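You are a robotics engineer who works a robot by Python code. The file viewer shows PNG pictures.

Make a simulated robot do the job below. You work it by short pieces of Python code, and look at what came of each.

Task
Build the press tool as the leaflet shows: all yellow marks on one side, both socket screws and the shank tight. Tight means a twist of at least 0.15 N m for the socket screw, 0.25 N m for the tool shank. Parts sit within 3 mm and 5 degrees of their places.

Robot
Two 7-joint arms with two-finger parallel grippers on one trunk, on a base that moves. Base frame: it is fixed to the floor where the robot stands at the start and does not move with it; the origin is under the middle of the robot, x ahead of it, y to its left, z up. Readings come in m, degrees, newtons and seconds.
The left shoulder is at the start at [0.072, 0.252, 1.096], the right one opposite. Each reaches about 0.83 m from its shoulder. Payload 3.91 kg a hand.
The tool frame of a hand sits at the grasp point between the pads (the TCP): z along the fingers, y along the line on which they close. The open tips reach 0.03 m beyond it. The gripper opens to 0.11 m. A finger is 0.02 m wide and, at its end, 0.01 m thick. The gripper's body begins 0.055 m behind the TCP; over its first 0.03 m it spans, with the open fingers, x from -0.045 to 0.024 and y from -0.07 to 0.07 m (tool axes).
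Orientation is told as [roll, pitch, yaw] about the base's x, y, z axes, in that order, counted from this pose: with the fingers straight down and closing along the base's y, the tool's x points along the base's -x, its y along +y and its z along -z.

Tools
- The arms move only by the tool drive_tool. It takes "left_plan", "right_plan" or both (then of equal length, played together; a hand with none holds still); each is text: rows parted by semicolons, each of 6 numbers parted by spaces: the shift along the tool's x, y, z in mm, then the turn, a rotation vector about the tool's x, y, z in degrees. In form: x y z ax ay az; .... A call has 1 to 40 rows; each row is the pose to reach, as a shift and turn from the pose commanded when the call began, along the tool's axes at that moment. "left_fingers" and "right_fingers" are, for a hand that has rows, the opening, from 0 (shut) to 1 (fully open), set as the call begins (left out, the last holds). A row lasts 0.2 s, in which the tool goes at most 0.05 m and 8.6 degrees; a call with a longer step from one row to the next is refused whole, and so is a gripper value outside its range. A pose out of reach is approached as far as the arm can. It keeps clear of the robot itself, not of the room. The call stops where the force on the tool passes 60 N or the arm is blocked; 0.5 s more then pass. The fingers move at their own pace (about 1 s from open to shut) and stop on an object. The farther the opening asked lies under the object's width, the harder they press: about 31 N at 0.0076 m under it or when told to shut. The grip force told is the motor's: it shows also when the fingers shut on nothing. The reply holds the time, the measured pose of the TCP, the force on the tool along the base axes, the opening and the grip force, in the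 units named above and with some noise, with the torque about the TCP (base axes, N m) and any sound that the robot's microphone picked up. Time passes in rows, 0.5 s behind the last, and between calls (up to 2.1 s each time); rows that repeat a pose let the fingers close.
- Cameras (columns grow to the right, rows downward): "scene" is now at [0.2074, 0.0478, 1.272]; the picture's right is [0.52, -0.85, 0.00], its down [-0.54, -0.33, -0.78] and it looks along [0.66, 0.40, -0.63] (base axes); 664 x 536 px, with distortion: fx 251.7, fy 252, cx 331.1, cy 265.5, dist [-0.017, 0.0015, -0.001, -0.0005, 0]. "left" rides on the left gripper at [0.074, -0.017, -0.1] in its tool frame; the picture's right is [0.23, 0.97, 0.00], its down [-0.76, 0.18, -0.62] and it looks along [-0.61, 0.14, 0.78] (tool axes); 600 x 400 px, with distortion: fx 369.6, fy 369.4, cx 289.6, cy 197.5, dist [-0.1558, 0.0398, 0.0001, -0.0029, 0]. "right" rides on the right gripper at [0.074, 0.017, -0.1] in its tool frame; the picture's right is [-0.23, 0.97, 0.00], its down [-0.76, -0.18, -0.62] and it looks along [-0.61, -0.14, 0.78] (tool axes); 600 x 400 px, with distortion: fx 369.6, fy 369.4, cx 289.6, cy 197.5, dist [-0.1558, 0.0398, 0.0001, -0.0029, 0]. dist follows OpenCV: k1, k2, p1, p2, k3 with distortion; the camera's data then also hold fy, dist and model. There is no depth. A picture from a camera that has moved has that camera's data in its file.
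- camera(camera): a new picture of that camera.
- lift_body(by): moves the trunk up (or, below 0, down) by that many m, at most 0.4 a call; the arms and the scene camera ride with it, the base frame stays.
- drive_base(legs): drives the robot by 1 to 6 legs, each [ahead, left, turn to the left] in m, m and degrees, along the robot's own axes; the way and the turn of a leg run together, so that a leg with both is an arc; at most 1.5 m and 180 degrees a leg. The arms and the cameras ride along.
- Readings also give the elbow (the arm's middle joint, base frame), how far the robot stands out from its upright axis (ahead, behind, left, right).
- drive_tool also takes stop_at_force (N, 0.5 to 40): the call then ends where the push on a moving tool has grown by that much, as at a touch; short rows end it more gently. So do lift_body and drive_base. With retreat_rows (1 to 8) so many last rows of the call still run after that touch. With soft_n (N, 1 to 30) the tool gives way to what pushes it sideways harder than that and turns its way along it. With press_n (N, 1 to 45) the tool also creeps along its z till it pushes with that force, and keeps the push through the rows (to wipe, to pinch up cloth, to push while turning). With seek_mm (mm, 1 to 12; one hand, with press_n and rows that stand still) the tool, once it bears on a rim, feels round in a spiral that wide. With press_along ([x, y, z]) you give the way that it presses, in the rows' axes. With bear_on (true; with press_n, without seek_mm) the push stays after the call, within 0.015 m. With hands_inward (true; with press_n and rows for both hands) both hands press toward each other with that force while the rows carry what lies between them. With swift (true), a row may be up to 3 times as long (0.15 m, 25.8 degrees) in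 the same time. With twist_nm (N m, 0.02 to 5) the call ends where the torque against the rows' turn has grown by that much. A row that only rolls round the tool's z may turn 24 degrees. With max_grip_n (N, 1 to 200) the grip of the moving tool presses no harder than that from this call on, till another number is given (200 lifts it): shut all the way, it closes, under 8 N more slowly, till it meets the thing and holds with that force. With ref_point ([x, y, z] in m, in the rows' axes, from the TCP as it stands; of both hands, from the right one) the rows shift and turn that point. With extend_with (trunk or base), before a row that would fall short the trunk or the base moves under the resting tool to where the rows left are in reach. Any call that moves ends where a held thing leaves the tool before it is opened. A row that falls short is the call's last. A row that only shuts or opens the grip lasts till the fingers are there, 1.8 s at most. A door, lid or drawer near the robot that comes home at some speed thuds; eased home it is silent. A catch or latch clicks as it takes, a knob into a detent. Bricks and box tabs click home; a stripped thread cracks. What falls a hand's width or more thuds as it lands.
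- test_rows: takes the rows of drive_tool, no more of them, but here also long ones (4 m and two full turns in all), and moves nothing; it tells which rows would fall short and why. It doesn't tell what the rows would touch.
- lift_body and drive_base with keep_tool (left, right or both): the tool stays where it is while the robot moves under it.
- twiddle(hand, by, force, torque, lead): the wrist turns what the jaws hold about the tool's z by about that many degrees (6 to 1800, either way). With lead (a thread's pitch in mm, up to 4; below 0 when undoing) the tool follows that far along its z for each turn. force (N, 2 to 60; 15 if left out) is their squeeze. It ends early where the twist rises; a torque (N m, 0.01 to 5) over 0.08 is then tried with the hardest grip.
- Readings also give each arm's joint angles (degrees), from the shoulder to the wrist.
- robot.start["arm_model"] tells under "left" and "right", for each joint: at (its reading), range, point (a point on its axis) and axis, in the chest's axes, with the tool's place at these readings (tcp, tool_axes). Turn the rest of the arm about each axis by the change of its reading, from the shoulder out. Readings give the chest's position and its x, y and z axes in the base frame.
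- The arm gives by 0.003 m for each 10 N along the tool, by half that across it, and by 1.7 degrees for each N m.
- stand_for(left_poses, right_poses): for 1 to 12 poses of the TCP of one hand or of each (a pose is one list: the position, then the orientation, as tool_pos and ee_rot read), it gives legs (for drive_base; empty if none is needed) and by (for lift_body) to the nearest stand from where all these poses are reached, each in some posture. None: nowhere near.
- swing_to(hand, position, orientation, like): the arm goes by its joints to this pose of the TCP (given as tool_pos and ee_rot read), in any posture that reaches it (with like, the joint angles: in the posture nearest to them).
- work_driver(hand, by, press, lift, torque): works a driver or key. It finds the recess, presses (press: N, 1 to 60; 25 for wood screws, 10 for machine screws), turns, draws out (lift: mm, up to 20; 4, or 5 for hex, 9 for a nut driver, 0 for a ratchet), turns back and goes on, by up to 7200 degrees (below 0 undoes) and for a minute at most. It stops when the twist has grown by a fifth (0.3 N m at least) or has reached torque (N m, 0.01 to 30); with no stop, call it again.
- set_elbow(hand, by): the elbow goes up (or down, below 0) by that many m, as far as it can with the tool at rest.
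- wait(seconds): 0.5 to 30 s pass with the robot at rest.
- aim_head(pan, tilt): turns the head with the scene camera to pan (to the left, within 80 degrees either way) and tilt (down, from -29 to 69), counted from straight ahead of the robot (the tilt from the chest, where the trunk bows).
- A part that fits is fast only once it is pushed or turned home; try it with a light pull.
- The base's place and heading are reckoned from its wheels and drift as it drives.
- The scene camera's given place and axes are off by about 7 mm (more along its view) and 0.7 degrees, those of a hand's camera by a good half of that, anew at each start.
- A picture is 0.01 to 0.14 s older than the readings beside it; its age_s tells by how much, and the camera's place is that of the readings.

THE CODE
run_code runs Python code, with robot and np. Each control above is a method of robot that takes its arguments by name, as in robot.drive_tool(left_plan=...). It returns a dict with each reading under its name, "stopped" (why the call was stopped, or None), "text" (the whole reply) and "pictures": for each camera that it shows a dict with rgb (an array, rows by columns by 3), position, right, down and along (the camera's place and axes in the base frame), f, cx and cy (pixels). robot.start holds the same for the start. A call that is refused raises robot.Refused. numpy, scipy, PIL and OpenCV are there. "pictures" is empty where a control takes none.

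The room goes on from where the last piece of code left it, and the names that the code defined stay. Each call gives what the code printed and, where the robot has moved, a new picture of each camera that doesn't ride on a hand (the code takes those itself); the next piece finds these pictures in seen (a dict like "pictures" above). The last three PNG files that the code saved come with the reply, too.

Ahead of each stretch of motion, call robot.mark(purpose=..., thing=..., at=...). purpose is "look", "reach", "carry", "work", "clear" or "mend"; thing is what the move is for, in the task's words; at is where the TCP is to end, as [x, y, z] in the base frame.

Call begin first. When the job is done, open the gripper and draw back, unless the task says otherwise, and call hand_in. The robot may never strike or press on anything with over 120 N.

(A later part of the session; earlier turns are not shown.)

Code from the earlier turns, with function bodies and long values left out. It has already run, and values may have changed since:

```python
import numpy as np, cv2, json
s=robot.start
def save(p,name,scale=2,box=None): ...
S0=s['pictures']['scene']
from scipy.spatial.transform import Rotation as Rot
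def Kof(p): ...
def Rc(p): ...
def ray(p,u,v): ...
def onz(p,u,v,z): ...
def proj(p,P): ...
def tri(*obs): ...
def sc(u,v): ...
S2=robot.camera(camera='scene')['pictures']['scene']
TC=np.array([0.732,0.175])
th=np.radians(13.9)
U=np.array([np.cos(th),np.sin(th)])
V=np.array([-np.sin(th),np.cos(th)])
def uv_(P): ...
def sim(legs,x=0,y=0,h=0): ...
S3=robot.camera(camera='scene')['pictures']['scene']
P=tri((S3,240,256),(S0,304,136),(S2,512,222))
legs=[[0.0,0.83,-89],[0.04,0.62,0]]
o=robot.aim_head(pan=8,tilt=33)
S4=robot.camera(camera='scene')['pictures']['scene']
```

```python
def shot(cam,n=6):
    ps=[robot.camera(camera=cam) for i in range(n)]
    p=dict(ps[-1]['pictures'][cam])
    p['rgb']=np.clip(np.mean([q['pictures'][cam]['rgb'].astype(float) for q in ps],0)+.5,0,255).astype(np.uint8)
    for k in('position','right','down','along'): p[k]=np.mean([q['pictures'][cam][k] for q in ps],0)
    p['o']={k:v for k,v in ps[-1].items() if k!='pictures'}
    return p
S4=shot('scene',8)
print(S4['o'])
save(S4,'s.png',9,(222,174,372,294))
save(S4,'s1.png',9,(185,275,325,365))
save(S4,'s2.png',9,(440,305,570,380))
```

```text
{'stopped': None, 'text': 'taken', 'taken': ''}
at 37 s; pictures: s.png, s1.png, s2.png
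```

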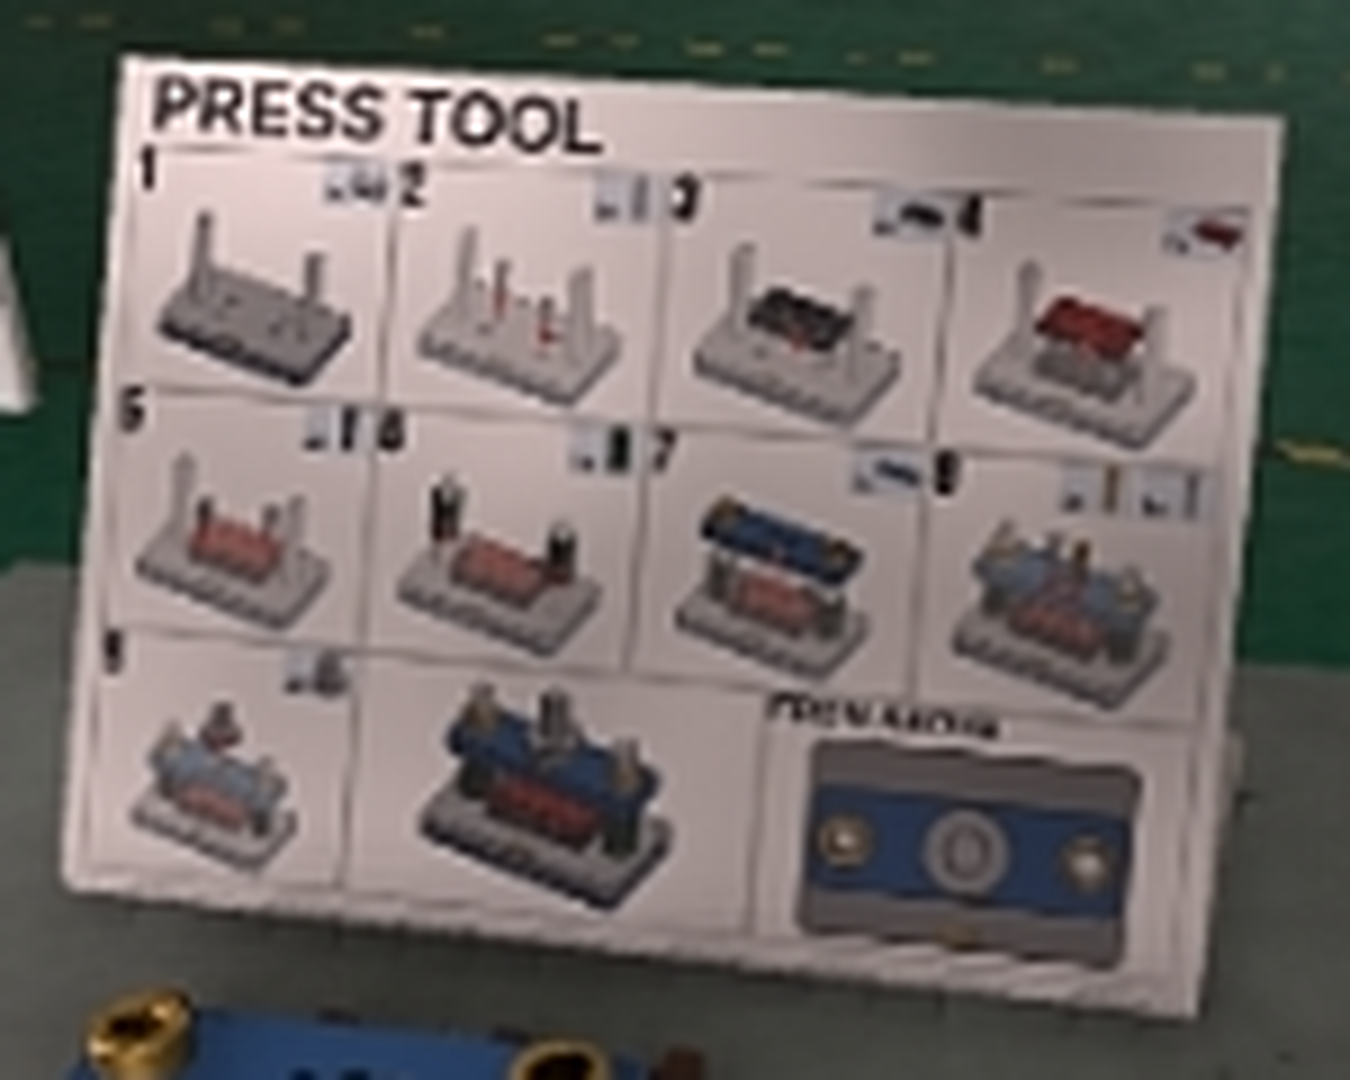

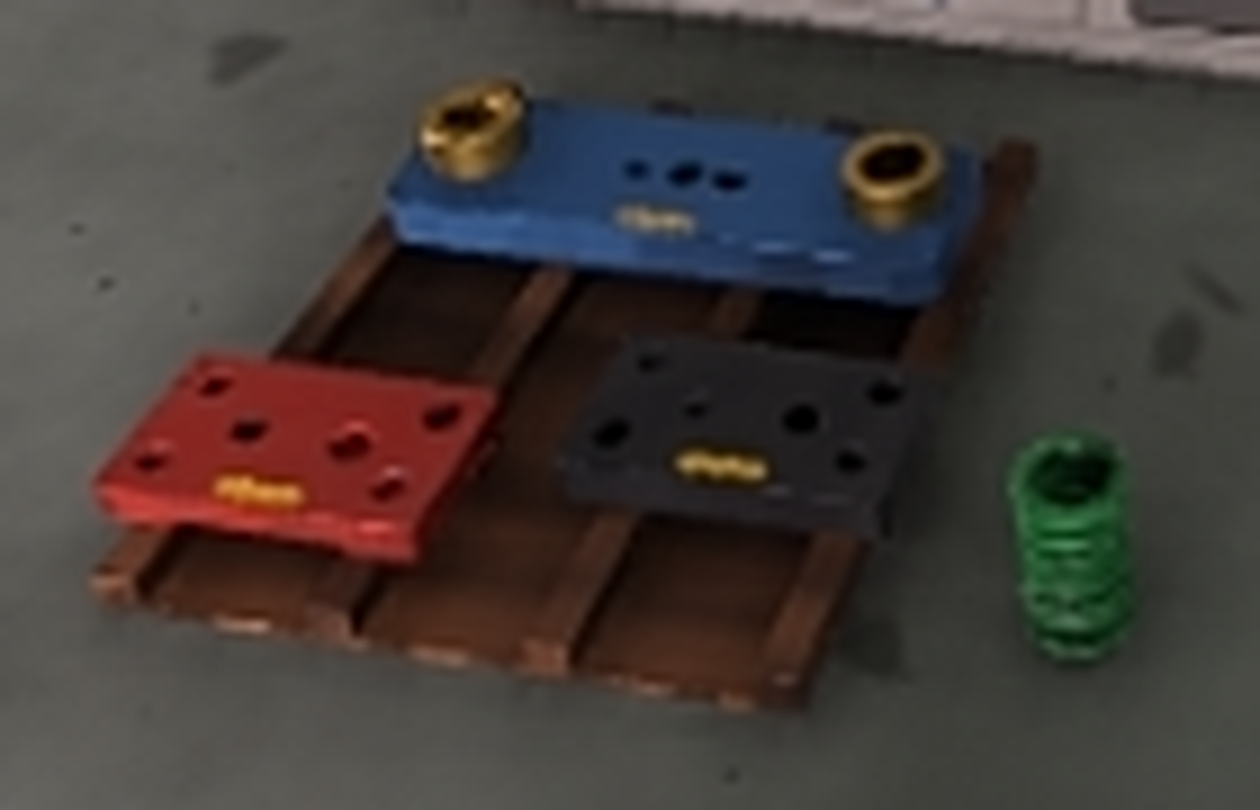

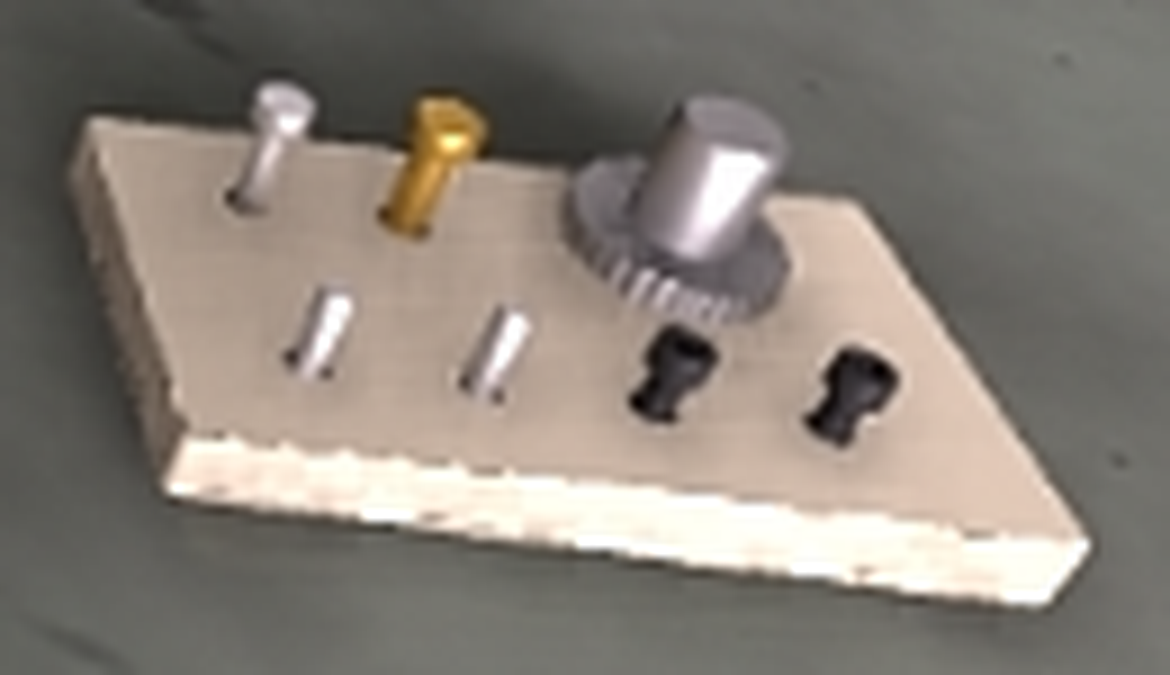

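```python
z=.82
pts=dict(cFL=(70.5,363,z),cBL=(223,237,z),cBR=(544,263,z),front=(663,467,z),black=(267,321,.86),red=(217.5,323,.86),blue=(261,294,.865),spr1=(304.5,344,z),spr2=(636,393,z),dow1=(475,346,.845),dow2=(494,348,.845),scr1=(513,350,.845),scr2=(532,352,.845),p1=(467,327,.845),p2=(485,329,.845),sh=(515,331,.85),pil1=(468,266,.845),pil2=(507,266,.845),
 leafBL=(229,272,z),leafBR=(355,286,z))
W={}
for n,a in pts.items(): W[n]=onz(S4,*a);print(n,W[n],uv_(W[n]))
B=(W['pil1']+W['pil2'])/2
for yaw in(-165,):
    print(robot.stand_for(right_poses=[[B[0],B[1],0.88,0,0,yaw],[B[0],B[1],1.0,0,0,yaw]])['text'])
    print(robot.stand_for(right_poses=[[B[0],B[1],0.88,0,0,yaw],[B[0],B[1],1.0,0,0,yaw]],left_poses=[[*W['black'],0,0,yaw]])['text'])
```

```text
cFL [ 1.2176 -0.3605  0.82  ] [ 0.343 -0.637]
cBL [ 0.6268 -0.4907  0.82  ] [-0.262 -0.621]
cBR [0.3428 0.6681 0.82  ] [-0.259  0.572]
front [0.9664 0.69   0.82  ] [0.351 0.444]
black [ 0.9766 -0.0202  0.86  ] [ 0.191 -0.248]
red [ 1.027  -0.1202  0.86  ] [ 0.215 -0.357]
blue [ 0.9067 -0.0875  0.865 ] [ 0.107 -0.297]
spr1 [0.972  0.0722 0.82  ] [ 0.208 -0.157]
spr2 [0.8284 0.7142 0.82  ] [0.223 0.5  ]
dow1 [0.851  0.4223 0.845 ] [0.175 0.211]
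dow2 [0.841  0.4596 0.845 ] [0.174 0.25 ]
scr1 [0.8312 0.4966 0.845 ] [0.174 0.288]
scr2 [0.8215 0.533  0.845 ] [0.173 0.326]
p1 [0.7981 0.4073 0.845 ] [0.12 0.21]
p2 [0.7886 0.4458 0.845 ] [0.12  0.249]
sh [0.7746 0.5066 0.85  ] [0.121 0.312]
pil1 [0.513  0.4155 0.845 ] [-0.155  0.286]
pil2 [0.4634 0.5314 0.845 ] [-0.175  0.41 ]
leafBL [ 0.814  -0.2902  0.82  ] [-0.032 -0.471]
leafBR [0.7221 0.1083 0.82  ] [-0.026 -0.062]
legs: [[0.375, -0.15, 0.0]]
by: 0.0
legs: [[0.375, -0.225, 0.0]]
by: 0.0
at 37 s; pictures: scene
```

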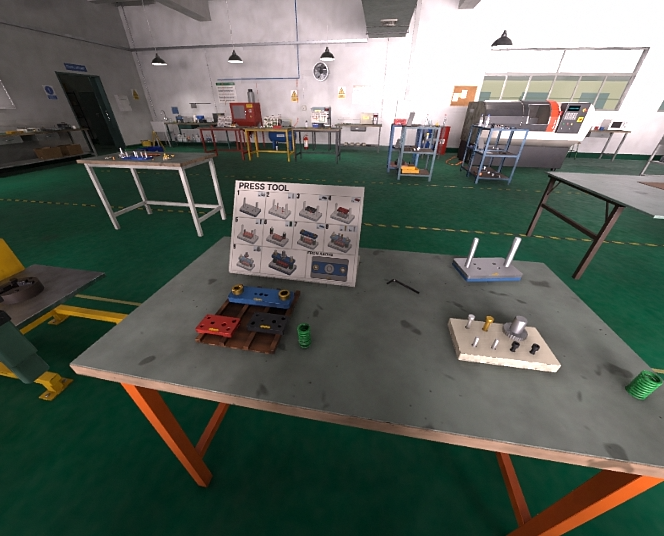

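```python
def T(u,v,z): p=TC+u*U+v*V;return np.array([p[0],p[1],z])
for u,v in[(-.1,.35),(-.2,.35),(-.25,.35),(-.3,.35),(-.35,.35),(-.45,.35),(-.2,.42),(-.25,0),(-.35,0),(-.45,0),(-.6,0)]:
    print(u,v,robot.stand_for(right_poses=[[*T(u,v,.9),0,0,-165],[*T(u,v,1.0),0,0,-165]])['text'].replace('\n',' '))
print(robot.test_rows(right_plan='-600 0 200 0 0 0')['text'])
```

```text
-0.1 0.35 legs: [[0.375, 0.0, 0.0]] by: 0.0
-0.2 0.35 legs: [[0.45, -0.075, 0.0]] by: 0.1
-0.25 0.35 legs: [[0.375, -0.15, 0.0], [0.0, 0.0, 30.0]] by: 0.1
-0.3 0.35 legs: [[0.375, -0.15, 0.0], [0.0, 0.0, 30.0]] by: 0.1
-0.35 0.35 legs: [[0.75, -0.825, 0.0], [0.0, 0.0, 60.0]] by: 0.0
-0.45 0.35 legs: [[0.75, -0.825, 0.0], [0.0, 0.0, 90.0]] by: 0.0
-0.2 0.42 legs: [[0.45, -0.075, 0.0]] by: 0.1
-0.25 0 legs: [[0.45, 0.15, 0.0], [0.0, 0.0, 15.0]] by: 0.1
-0.35 0 legs: [[0.45, 0.15, 0.0], [0.0, 0.0, 15.0]] by: 0.1
-0.45 0 legs: None by: None
-0.6 0 legs: None by: None
right hand would fall short: row 1 (row 1: joint 2 at its end (1 is at the shoulder); short by 0.303 m and 0.0 degrees; no clear posture reaches the last pose from here; it does with the base 0.3 m ahead and 0.0 to the left; with extend_with the robot looks for a place from which the rows are in reach)
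at 37 s; pictures: scene
```

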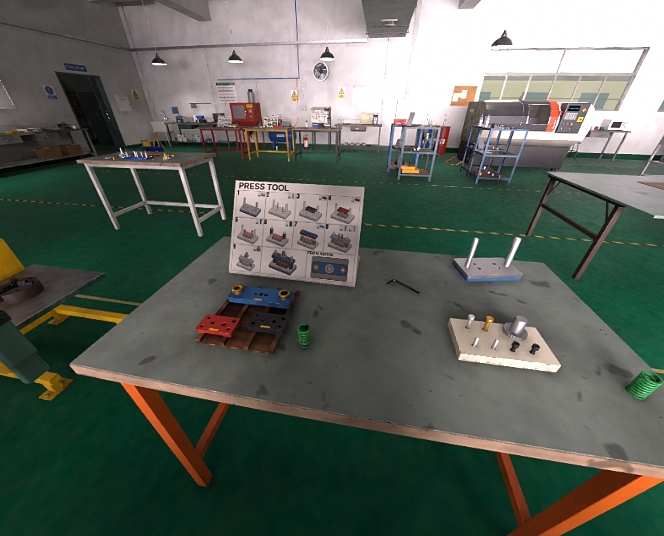

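```python
H=-166.1
def P_(n,z,yaw): return [W[n][0],W[n][1],z,0,0,((H+yaw+180)%360)-180]
W['B']=B
Rset=[P_('dow1',.885,0),P_('scr2',.885,0),P_('dow1',1.0,0),P_('sh',1.0,0),P_('B',.88,0),P_('B',1.05,0),P_('pil2',1.04,0),P_('spr2',.87,0)]
Lset=[P_('black',.88,-90),P_('red',.88,-90),P_('blue',.88,-90),P_('spr1',.87,-90),P_('B',.88,-90),P_('B',1.02,-90),P_('pil1',1.04,-90)]
def q(**k): print(robot.stand_for(**k)['text'].replace('\n',' '))
q(right_poses=Rset)
q(right_poses=Rset[:-1])
q(left_poses=Lset)
q(left_poses=Lset[4:])
q(left_poses=Lset,right_poses=Rset)
q(left_poses=Lset,right_poses=Rset[:-1])
# pillar heights
for b,t in(((468,266),(476,239)),((507,266),(517.5,238.5))):
    P=onz(S4,*b,.845)
    print([ (h,proj(S4,P+[0,0,h]).round(1)) for h in(.08,.09,.1)],t)
save(S4,'s.png',10,(445,228,535,288))
```

```text
legs: [[0.15, -0.3, 0.0], [0.0, 0.0, 60.0]] by: 0.1
legs: [[0.375, -0.225, 0.0]] by: 0.1
legs: [[0.3, -0.225, 0.0], [0.0, 0.0, -60.0]] by: 0.1
legs: [[0.225, -0.3, 0.0], [0.0, 0.0, -60.0]] by: 0.0
legs: None by: None
legs: None by: None
[(0.08, array([475.8, 243.8])), (0.09, array([476.9, 240.8])), (0.1, array([477.9, 237.8]))] (476, 239)
[(0.08, array([517. , 243.8])), (0.09, array([518.3, 240.9])), (0.1, array([519.7, 237.9]))] (517.5, 238.5)
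at 37 s; pictures: scene, s.png
```

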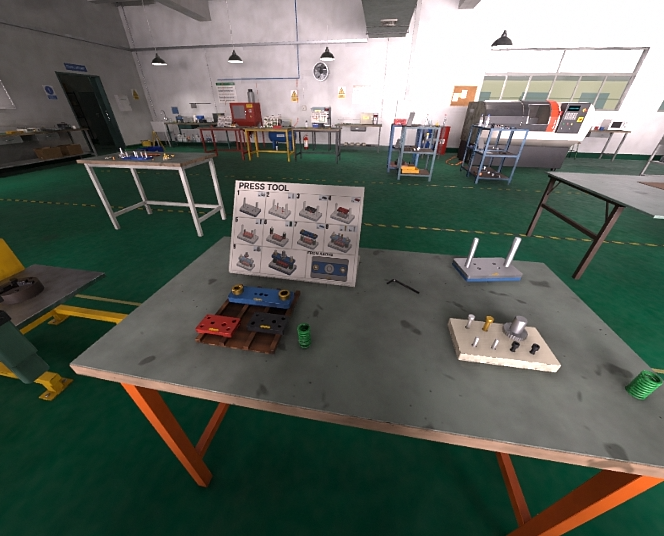

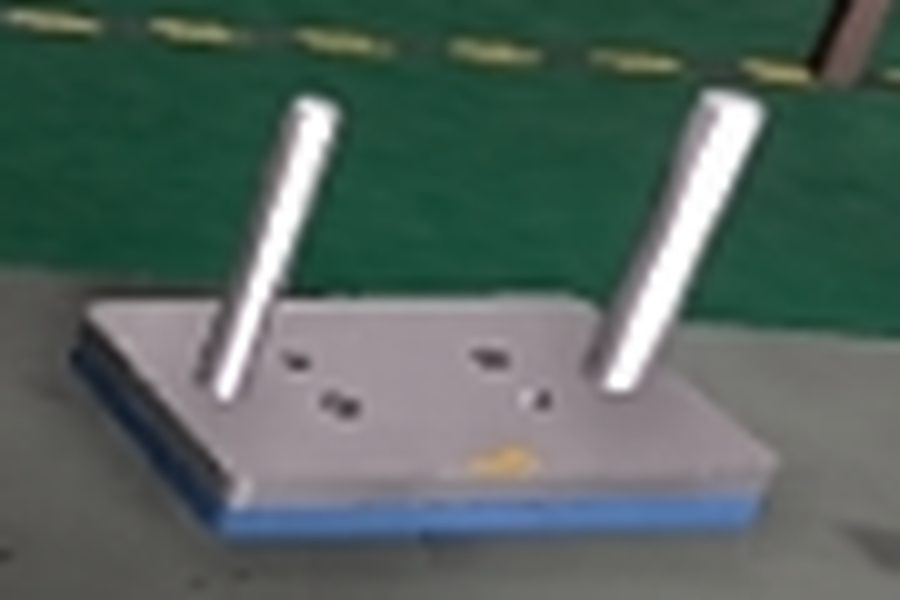

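```python
Lall=[P_('black',.88,-90),P_('red',.88,-90),P_('blue',.88,-90),P_('spr1',.87,-90),P_('B',.88,-90),P_('B',1.03,-90),P_('pil2',1.03,-90),P_('dow1',.89,-90),P_('dow1',.98,-90),P_('scr2',.89,-90),P_('sh',1.0,-90),P_('spr2',.88,-90)]
q(left_poses=Lall)
q(left_poses=Lall[:-1])
q(left_poses=Lall[:3]+Lall[4:])
q(left_poses=Lall[:3]+Lall[4:-1])
q(left_poses=Lall[4:])
print(o['text'])
```

```text
legs: None by: None
legs: None by: None
legs: None by: None
legs: None by: None
legs: [[0.75, -0.9, 0.0]] by: 0.0
clock: 36.7
left_tool_pos: [1.2928, -0.1241, 1.0748]
left_ee_rot: [0.0, 0.0, -164.7]
left_force: [-0.2, -1.3, -0.8]
left_torque: [-0.02, 0.0, 0.01]
left_grip_width: 0.11
left_finger_force: 0.1
left_joint angles: [42.2, 112.3, 8.6, 125.5, 120.2, -93.7, 35.8]
left_elbow: [1.5877, -0.2059, 1.2289]
right_tool_pos: [1.101, 0.5701, 1.1245]
right_ee_rot: [0.0, 0.1, -164.8]
right_force: [-0.3, 0.7, 0.6]
right_torque: [0.0, -0.01, -0.02]
right_grip_width: 0.11
right_finger_force: 0.1
right_joint angles: [28.3, 123.6, 30.3, 124.8, -47.3, 90.3, -135.1]
right_elbow: [1.2701, 0.827, 1.291]
trunk travel left (down, up): [-0.36, 0.154]
robot x, y, heading: [1.5118, 0.3514, -164.8]
stands out: [0.389, 0.304, 0.638, 0.601]
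chest position: [1.4588, 0.3354, 1.1052]
chest axes: [[-0.8344, -0.2295, -0.5011], [0.2652, -0.9642, 0.0], [-0.4832, -0.1329, 0.8654]]
head pan, tilt: [7.9, 33.1]
at 37 s; pictures: scene
```

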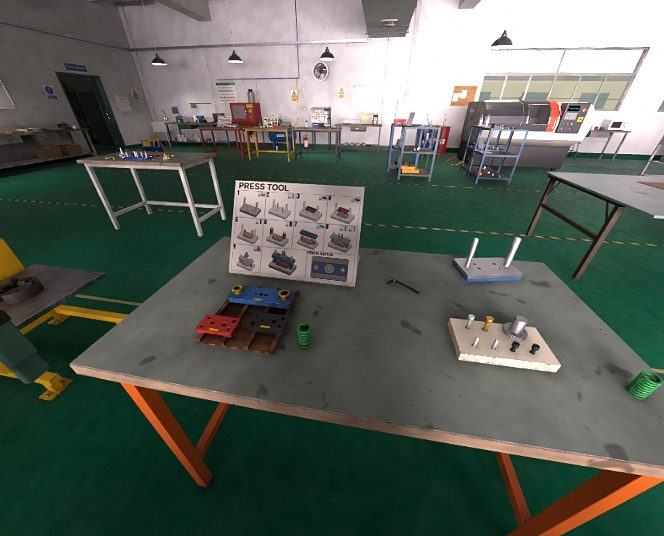

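```python
robot.mark(purpose="reach",thing="dowel pins in the tray",at=[1.101,0.57,1.225])
o=robot.lift_body(by=0.1)
print(o['text'])
S5=shot('scene',8)
save(S5,'s.png',2)
```

```text
clock: 38.5
left_tool_pos: [1.2927, -0.1245, 1.1736]
left_ee_rot: [0.0, 0.0, -164.7]
left_force: [0.0, -0.4, 0.1]
left_torque: [0.02, 0.01, 0.03]
left_grip_width: 0.11
left_finger_force: 0.0
left_joint angles: [21.6, 116.5, 12.0, 121.5, 120.1, -87.9, 33.1]
left_elbow: [1.5955, -0.1948, 1.3566]
right_tool_pos: [1.1008, 0.5696, 1.2217]
right_ee_rot: [0.1, -0.1, -164.9]
right_force: [0.3, -0.3, 0.3]
right_torque: [-0.02, 0.0, -0.03]
right_grip_width: 0.11
right_finger_force: 0.0
right_joint angles: [8.5, 123.6, 35.3, 121.1, -50.7, 89.8, -135.1]
right_elbow: [1.2769, 0.8229, 1.3972]
trunk travel left (down, up): [-0.46, 0.054]
robot x, y, heading: [1.5117, 0.3514, -164.8]
stands out: [0.39, 0.28, 0.627, 0.6]
chest position: [1.4877, 0.3445, 1.2106]
chest axes: [[-0.9117, -0.2508, -0.3254], [0.2652, -0.9642, 0.0], [-0.3137, -0.0863, 0.9456]]
head pan, tilt: [7.9, 33.1]
at 38 s; pictures: scene, s.png
```

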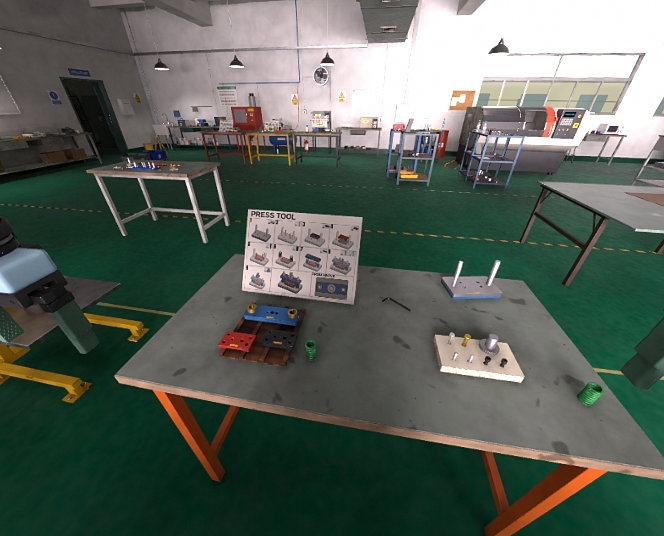

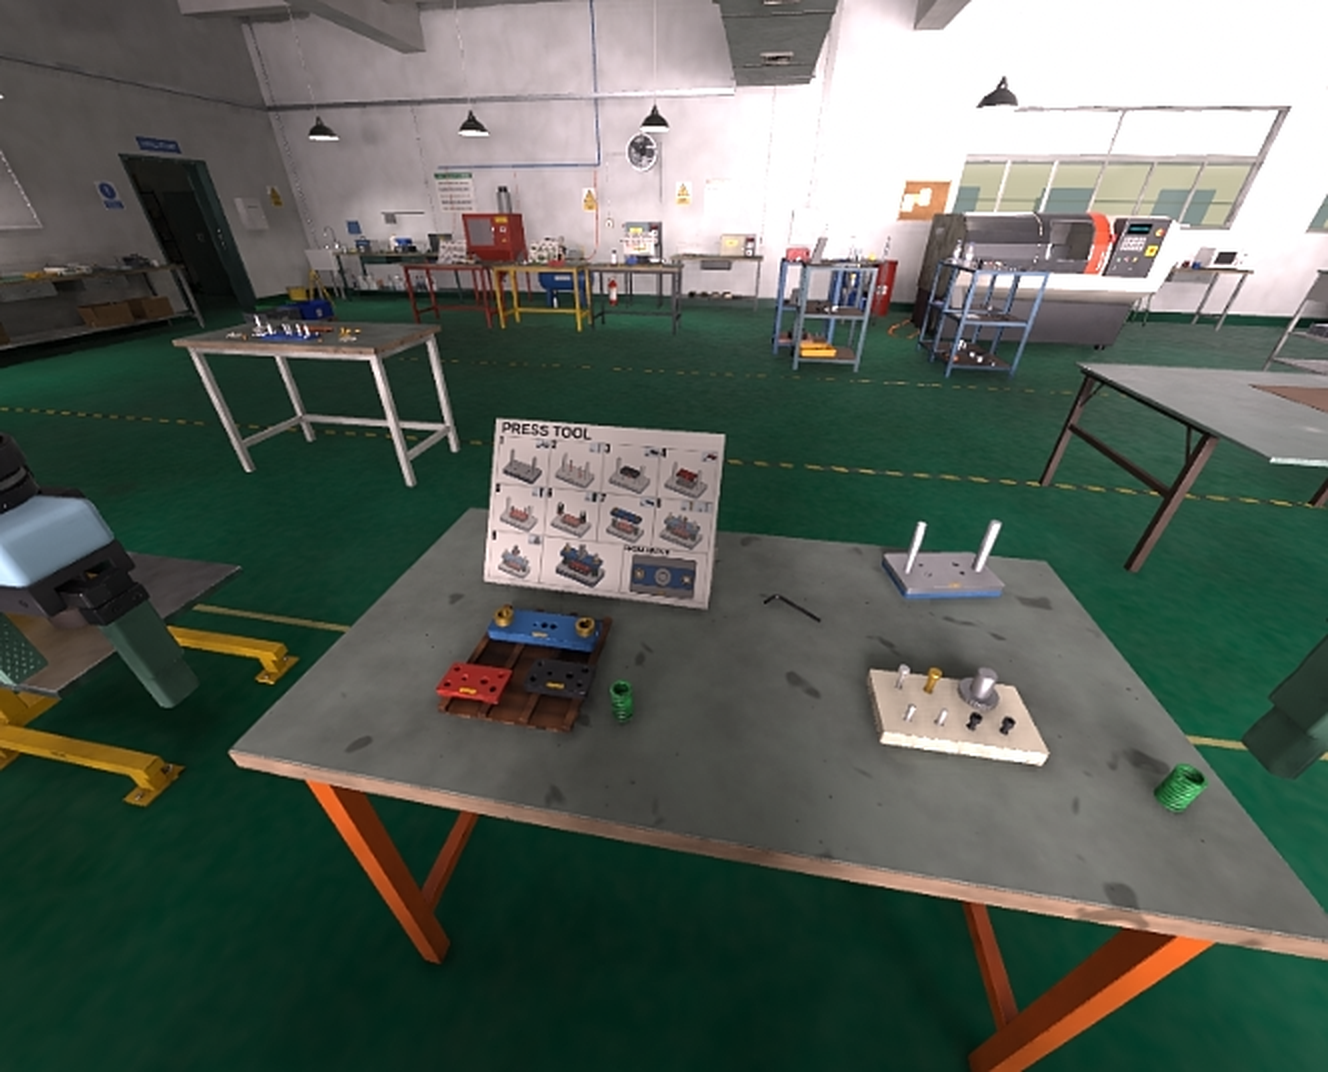

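```python
R00=np.diag([-1.,1,-1])
def Rof(rpy): return Rot.from_euler('xyz',rpy,degrees=True).as_matrix()@R00
def rpy_of(R): return Rot.from_matrix(R@R00).as_euler('xyz',degrees=True)
def Rz(a): return Rot.from_euler('z',a,degrees=True).as_matrix()
last=o
def pose(h,o=None):
    o=o or last
    return np.array(o[h+'_tool_pos'],float),Rof(o[h+'_ee_rot'])
def row(p0,R0,p,R):
    return list(R0.T@(np.array(p)-p0)*1000)+list(Rot.from_matrix(R0.T@R).as_rotvec(degrees=True))
def plan(rows): return '; '.join(' '.join('%.3f'%x for x in r) for r in rows)
def vtest(h,stand,wps):
    # stand (u,v,dheading); wps: (name,z,yaw rel. to bench front heading)
    x,y,hd=last['robot x, y, heading'];c=T(stand[0],stand[1],0);M=Rz(hd-(H+stand[2]))
    p0,R0=pose(h);rows=[]
    for n,z,yaw in wps:
        P=np.array([W[n][0],W[n][1],z]);P=M@(P-c)+[x,y,0]
        rows.append(row(p0,R0,P,M@Rof([0,0,H+yaw])))
    return robot.test_rows(**{h+'_plan':plan(rows)})['text']
Rw=lambda y:[('dow1',1.0,y),('dow1',.885,y),('dow1',1.02,y),('B',1.02,y),('B',.885,y),('B',1.02,y),('scr2',1.0,y),('scr2',.88,y),('spr2',1.0,y),('spr2',.88,y)]
Lw=lambda y:[('black',1.0,y),('black',.88,y),('black',1.0,y),('B',1.03,y+9),('B',.88,y+9),('B',1.0,y+9),('spr1',1.0,y),('spr1',.88,y),('red',.88,y),('blue',.88,y)]
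for st in[(.42,.2,-15),(.40,.2,-15),(.38,.2,-10),(.38,.2,0)]:
    print(st)
    print(' R',vtest('right',st,Rw(90)))
    print(' L',vtest('left',st,Lw(-90)))
```

```text
(0.42, 0.2, -15)
 R right hand would fall short: row 1, 2, 3, 4, 5, 6, 7, 8, 9, 10 (row 1: joint 2 at its end (1 is at the shoulder); short by 0.185 m and 43.0 degrees; another posture of the arm reaches the last pose; with extend_with the robot looks for a place from which the rows are in reach)
 L left hand would fall short: row 1, 2, 3, 4, 5, 6, 7, 8, 9, 10 (row 1: joint 4 at its end (1 is at the shoulder); short by 0.09 m and 23.0 degrees; another posture of the arm reaches the last pose; with extend_with the robot looks for a place from which the rows are in reach)
(0.4, 0.2, -15)
 R right hand would fall short: row 1, 2, 3, 4, 5, 6, 7, 8, 9, 10 (row 1: joint 2 at its end (1 is at the shoulder); short by 0.184 m and 43.0 degrees; the last pose is in reach with the trunk moved by 0.05 m; with extend_with the robot looks for a place from which the rows are in reach)
 L left hand would fall short: row 1, 2, 3, 4, 7, 8, 9, 10 (row 1: joint 4 at its end (1 is at the shoulder); short by 0.129 m and 31.0 degrees; another posture of the arm reaches the last pose; with extend_with the robot looks for a place from which the rows are in reach)
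(0.38, 0.2, -10)
 R right hand would fall short: row 1, 2, 3, 4, 5, 6, 7, 8, 9, 10 (row 1: joint 2, 4 at its end (1 is at the shoulder); short by 0.165 m and 38.0 degrees; the last pose is in reach with the trunk moved by 0.05 m; with extend_with the robot looks for a place from which the rows are in reach)
 L left hand would fall short: row 1, 2, 3, 4, 7, 8, 9, 10 (row 1: joint 4 at its end (1 is at the shoulder); short by 0.116 m and 31.0 degrees; another posture of the arm reaches the last pose; with extend_with the robot looks for a place from which the rows are in reach)
(0.38, 0.2, 0)
 R right hand would fall short: row 1, 2, 3, 4, 5, 6, 7, 8, 9, 10 (row 1: joint 2, 4 at its end (1 is at the shoulder); short by 0.135 m and 31.0 degrees; the last pose is in reach with the trunk moved by -0.45 m; with extend_with the robot looks for a place from which the rows are in reach)
 L left hand would fall short: row 1, 2, 3, 4, 5, 6, 7, 8, 9, 10 (row 1: joint 4 at its end (1 is at the shoulder); short by 0.036 m and 13.0 degrees; another posture of the arm reaches the last pose; with extend_with the robot looks for a place from which the rows are in reach)
at 38 s; pictures: scene
```

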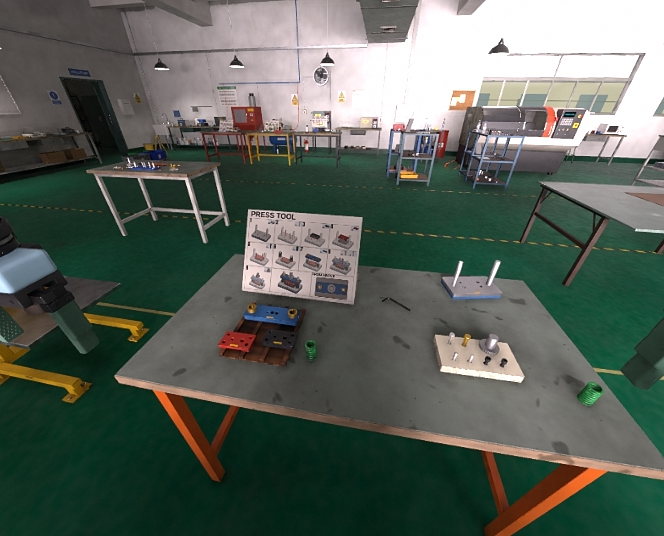

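```python
AM=s['arm_model']
def fk(h,q,all=False):
    m=AM[h];R=np.eye(3);t=np.zeros(3);pts=[];axs=[]
    for i in range(7):
        p=np.array(m['point'][i]);a=np.array(m['axis'][i]);a=a/np.linalg.norm(a)
        pts.append(R@p+t);axs.append(R@a)
        Ri=cv2.Rodrigues(a*np.radians(q[i]-m['at'][i]))[0]
        t=R@(p-Ri@p)+t;R=R@Ri
    P=R@np.array(m['tcp'])+t;Rt=R@np.array(m['tool_axes']).T
    return (P,Rt,np.array(pts),np.array(axs)) if all else (P,Rt)
def chest(o=None):
    o=o or last;return np.array(o['chest position']),np.array(o['chest axes']).T
for h in('left','right'):
    c,C=chest();P,R=fk(h,last[h+'_joint angles']);print(c+C@P,rpy_of(C@R),last[h+'_tool_pos'])
def vposes(stand,wps):
    x,y,hd=last['robot x, y, heading'];c=T(stand[0],stand[1],0);M=Rz(hd-(H+stand[2]));out=[]
    for n,z,yaw in wps:
        P=np.array([W[n][0],W[n][1],z]);P=M@(P-c)+[x,y,0]
        out.append([*map(float,P),*map(float,rpy_of(M@Rof([0,0,H+yaw])))])
    return out
import time
def vok(h,stand,wps):
    res=[]
    for w,p in zip(wps,vposes(stand,wps)):
        r=robot.stand_for(**{h+'_poses':[p]})
        res.append('%s%.2f:%s'%(w[0],w[1],'ok' if (r['legs']==[] and not r['by']) else str(r['legs'])+str(r['by'])))
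    return res
t0=time.time()
Rq=[('dow1',1.0,90),('dow1',.885,90),('B',.885,99),('pil2',1.03,99),('scr2',.88,90),('spr2',.96,90),('spr2',.88,90)]
Lq=[('black',.95,-90),('black',.88,-90),('B',.88,-81),('spr1',.95,-90),('spr1',.88,-90),('red',.88,-90),('blue',.88,-90)]
for st in[(.42,.2,-15),(.38,.2,-10),(.42,.2,0)]:
    print(st);print(' R',vok('right',st,Rq));print(' L',vok('left',st,Lq))
print(time.time()-t0)
```

```text
[ 1.2923 -0.1245  1.1731] [  -0.041     0.0096 -164.6831] [1.2927, -0.1245, 1.1736]
[1.1004 0.5695 1.2229] [   0.001    -0.024  -164.7665] [1.1008, 0.5696, 1.2217]
(0.42, 0.2, -15)
 R ['dow11.00:ok', 'dow10.89:ok', 'B0.89:[[0.15, 0.0, 0.0]]0.0', 'pil21.03:[[0.15, 0.0, 0.0]]0.0', 'scr20.88:ok', 'spr20.96:[[-0.075, 0.0, 0.0]]0.0', 'spr20.88:ok']
 L ['black0.95:ok', 'black0.88:ok', 'B0.88:[[0.15, 0.0, 0.0]]0.0', 'spr10.95:[[-0.075, -0.075, 0.0]]0.0', 'spr10.88:[[0.0, -0.075, 0.0]]0.0', 'red0.88:ok', 'blue0.88:ok']
(0.38, 0.2, -10)
 R ['dow11.00:ok', 'dow10.89:ok', 'B0.89:[[0.075, 0.0, 0.0]]0.0', 'pil21.03:[[0.075, 0.0, 0.0]]0.0', 'scr20.88:ok', 'spr20.96:[[-0.075, 0.075, 0.0]]0.0', 'spr20.88:[[-0.075, 0.0, 0.0]]0.0']
 L ['black0.95:[[-0.075, 0.0, 0.0]]0.0', 'black0.88:ok', 'B0.88:[[0.075, 0.0, 0.0]]-0.1', 'spr10.95:[[-0.075, -0.075, 0.0]]0.0', 'spr10.88:[[-0.075, -0.075, 0.0]]0.0', 'red0.88:ok', 'blue0.88:ok']
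(0.42, 0.2, 0)
 R ['dow11.00:ok', 'dow10.89:ok', 'B0.89:[[0.075, 0.0, 0.0]]0.0', 'pil21.03:[[0.075, 0.0, 0.0]]0.0', 'scr20.88:ok', 'spr20.96:[[-0.075, 0.075, 0.0]]0.0', 'spr20.88:[[-0.075, 0.0, 0.0]]0.0']
 L ['black0.95:ok', 'black0.88:ok', 'B0.88:[[0.15, -0.15, 0.0]]0.0', 'spr10.95:[[-0.075, 0.0, 0.0]]0.0', 'spr10.88:[[0.0, -0.075, 0.0]]0.0', 'red0.88:ok', 'blue0.88:ok']
6.605178356170654
at 38 s; pictures: scene
```

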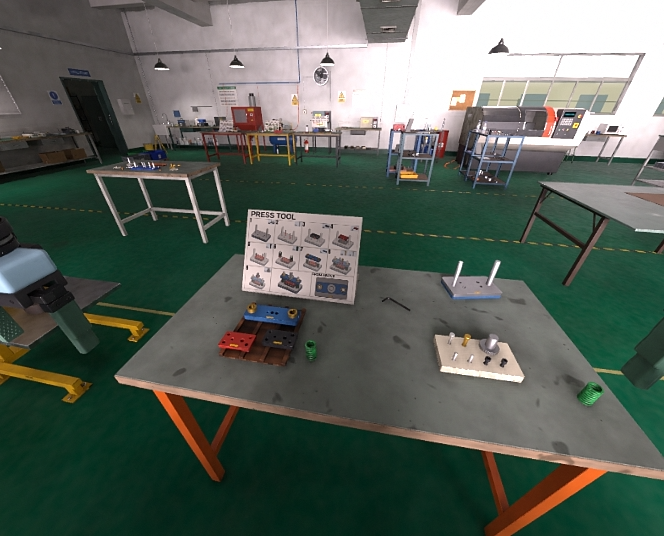

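```python
def ik(h,P,R,q0,iters=60,center=0.0):
    rg=np.array(AM[h]['range']);q=np.array(q0,float)
    for it in range(iters):
        p,Rt,pts,axs=fk(h,q,True)
        e=np.r_[P-p,0.3*Rot.from_matrix(R@Rt.T).as_rotvec()]
        J=np.r_[np.cross(axs,p-pts).T,0.3*axs.T]
        Ji=J.T@np.linalg.inv(J@J.T+1e-5*np.eye(6));dq=Ji@e
        if center and it<iters-6:
            m=np.minimum(q-rg[:,0],rg[:,1]-q);sg=np.where(q-rg[:,0]<rg[:,1]-q,1,-1)
            w=np.exp(-(m-np.delete(m,3).min())/12);w[3]=0;g=sg*w/w.sum()
            dq=dq+(np.eye(7)-Ji@J)@g*center
        n=np.abs(dq).max()
        if n>.4:dq*=.4/n
        q=q+np.degrees(dq)
    q=(q+180)%360-180
    return q,np.linalg.norm(e),np.minimum(q-rg[:,0],rg[:,1]-q)
def tochest(ps):
    c,C=chest();return C.T@(np.array(ps[:3])-c),C.T@Rof(ps[3:])
rng=np.random.default_rng(0)
def sols(h,ps,n=14):
    P,R=tochest(ps);rg=np.array(AM[h]['range']);out=[]
    for i in range(n):
        q,e,m=ik(h,P,R,rng.uniform(rg[:,0],rg[:,1]),50,0.3)
        if e<1e-3 and m.min()>0 and not any(np.abs(q-x).max()<30 for x,_ in out): out.append((q,m.min()))
    return out
for h in('left','right'):
    for e in(2,30,60,90,144):
        q=list(AM[h]['at']);q[3]=e;p,Rt,pts,axs=fk(h,q,True);print(h,e,np.linalg.norm(pts[5]-pts[1]))
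c,C=chest()
for h,Q in(('right',Rq),('left',Lq)):
    for w,ps in zip(Q,vposes((.42,.2,0),Q)):
        print(h,w)
        for q,m in sols(h,ps): print('   ',q.round(),round(m),'elbow z',round((c+C@fk(h,q,True)[2][3])[2],2))
```

```text
left 2 0.6410675003179037
left 30 0.6338648843306699
left 60 0.5844879549861889
left 90 0.49537358216762734
left 144 0.25600844186398747
right 2 0.6410276290134499
right 30 0.6338177585810513
right 60 0.5844362044300309
right 90 0.49532078169588656
right 144 0.2559630478339207
right ('dow1', 1.0, 90)
    [ 119.   11. -100.  133.  -88.   77. -149.] 11 elbow z 1.26
right ('dow1', 0.885, 90)
    [ 138.  -15. -136.  127.   83.  -31.   44.] 8 elbow z 1.34
right ('B', 0.885, 99)
    [100.  22. -99.  68. -93.  76. 128.] 39 elbow z 1.15
    [ 64. -23.  17.  68. 151. 108.  75.] 0 elbow z 1.01
    [  63.   -7.   -9.   68.    2. -112.  -87.] 3 elbow z 0.99
right ('pil2', 1.03, 99)
    [ 118.   30. -104.   72.  101.  -84.  -58.] 31 elbow z 1.25
    [  93.   26.  -57.   72. -113.  109.  120.] 6 elbow z 1.13
    [ 119.   30. -105.   72.  -79.   83.  122.] 32 elbow z 1.25
    [  93.   26.  -58.   72.   67. -109.  -60.] 6 elbow z 1.13
right ('scr2', 0.88, 90)
    [ 109.   30. -123.  141. -116.   70. -154.] 3 elbow z 1.19
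    [ 115.   26. -128.  141.   64.  -64.   29.] 3 elbow z 1.22
right ('spr2', 0.96, 90)
right ('spr2', 0.88, 90)
left ('black', 0.95, -90)
    [137.  -5. 125. 140. -85. -48. 142.] 4 elbow z 1.35
    [ 66. 111. -72. 140. -98.  65. 123.] 4 elbow z 1.27
    [ -39.   63.   53.  140. -105.   95.  117.] 4 elbow z 1.12
    [168.  24. 140. 140.  62.   4. -17.] 2 elbow z 1.45
    [101. -19.  99. 140. -77. -88. 149.] 4 elbow z 1.16
    [136.  -5. 125. 140.  95.  49. -38.] 4 elbow z 1.34
    [ 62. 111. -68. 140.  83. -63. -57.] 4 elbow z 1.28
left ('black', 0.88, -90)
    [121.  -5. 130. 135. -70. -54. 138.] 9 elbow z 1.26
    [-35.  62.  36. 135.  63. -87. -65.] 9 elbow z 1.1
    [ 44. 105. -65. 135.  70. -53. -50.] 9 elbow z 1.26
    [118.  -7. 127. 135. 110.  58. -41.] 9 elbow z 1.24
    [  55.  104.  -74.  135. -110.   56.  129.] 9 elbow z 1.25
left ('B', 0.88, -81)
left ('spr1', 0.95, -90)
left ('spr1', 0.88, -90)
left ('red', 0.88, -90)
    [ 57. 112. -82. 121.  85. -46. -79.] 23 elbow z 1.29
    [ 51. 113. -77. 121. -94.  43. 102.] 23 elbow z 1.29
    [-14. 134. -48. 121.  -4.   5.  32.] 13 elbow z 1.37
    [114.  10. 118. 121. -79. -63. 137.] 23 elbow z 1.22
    [112.   9. 117. 121. 102.  65. -42.] 23 elbow z 1.21
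left ('blue', 0.88, -90)
    [119.  -4. 125. 117. -84. -55. 159.] 13 elbow z 1.25
    [ 55.  94. -64. 117.  80. -64. -65.] 27 elbow z 1.21
    [119.  -5. 125. 117.  96.  55. -21.] 18 elbow z 1.25
    [ -22.   78.   23.  117. -107.   78.  112.] 27 elbow z 1.14
at 38 s; pictures: none, as the robot has not moved
```

```python
L5=shot('left');R5=shot('right')
save(L5,'l.png');save(R5,'r.png')
save(S5,'s.png',7,(420,250,610,410))
```

```text
at 38 s; pictures: l.png, r.png, s.png
```

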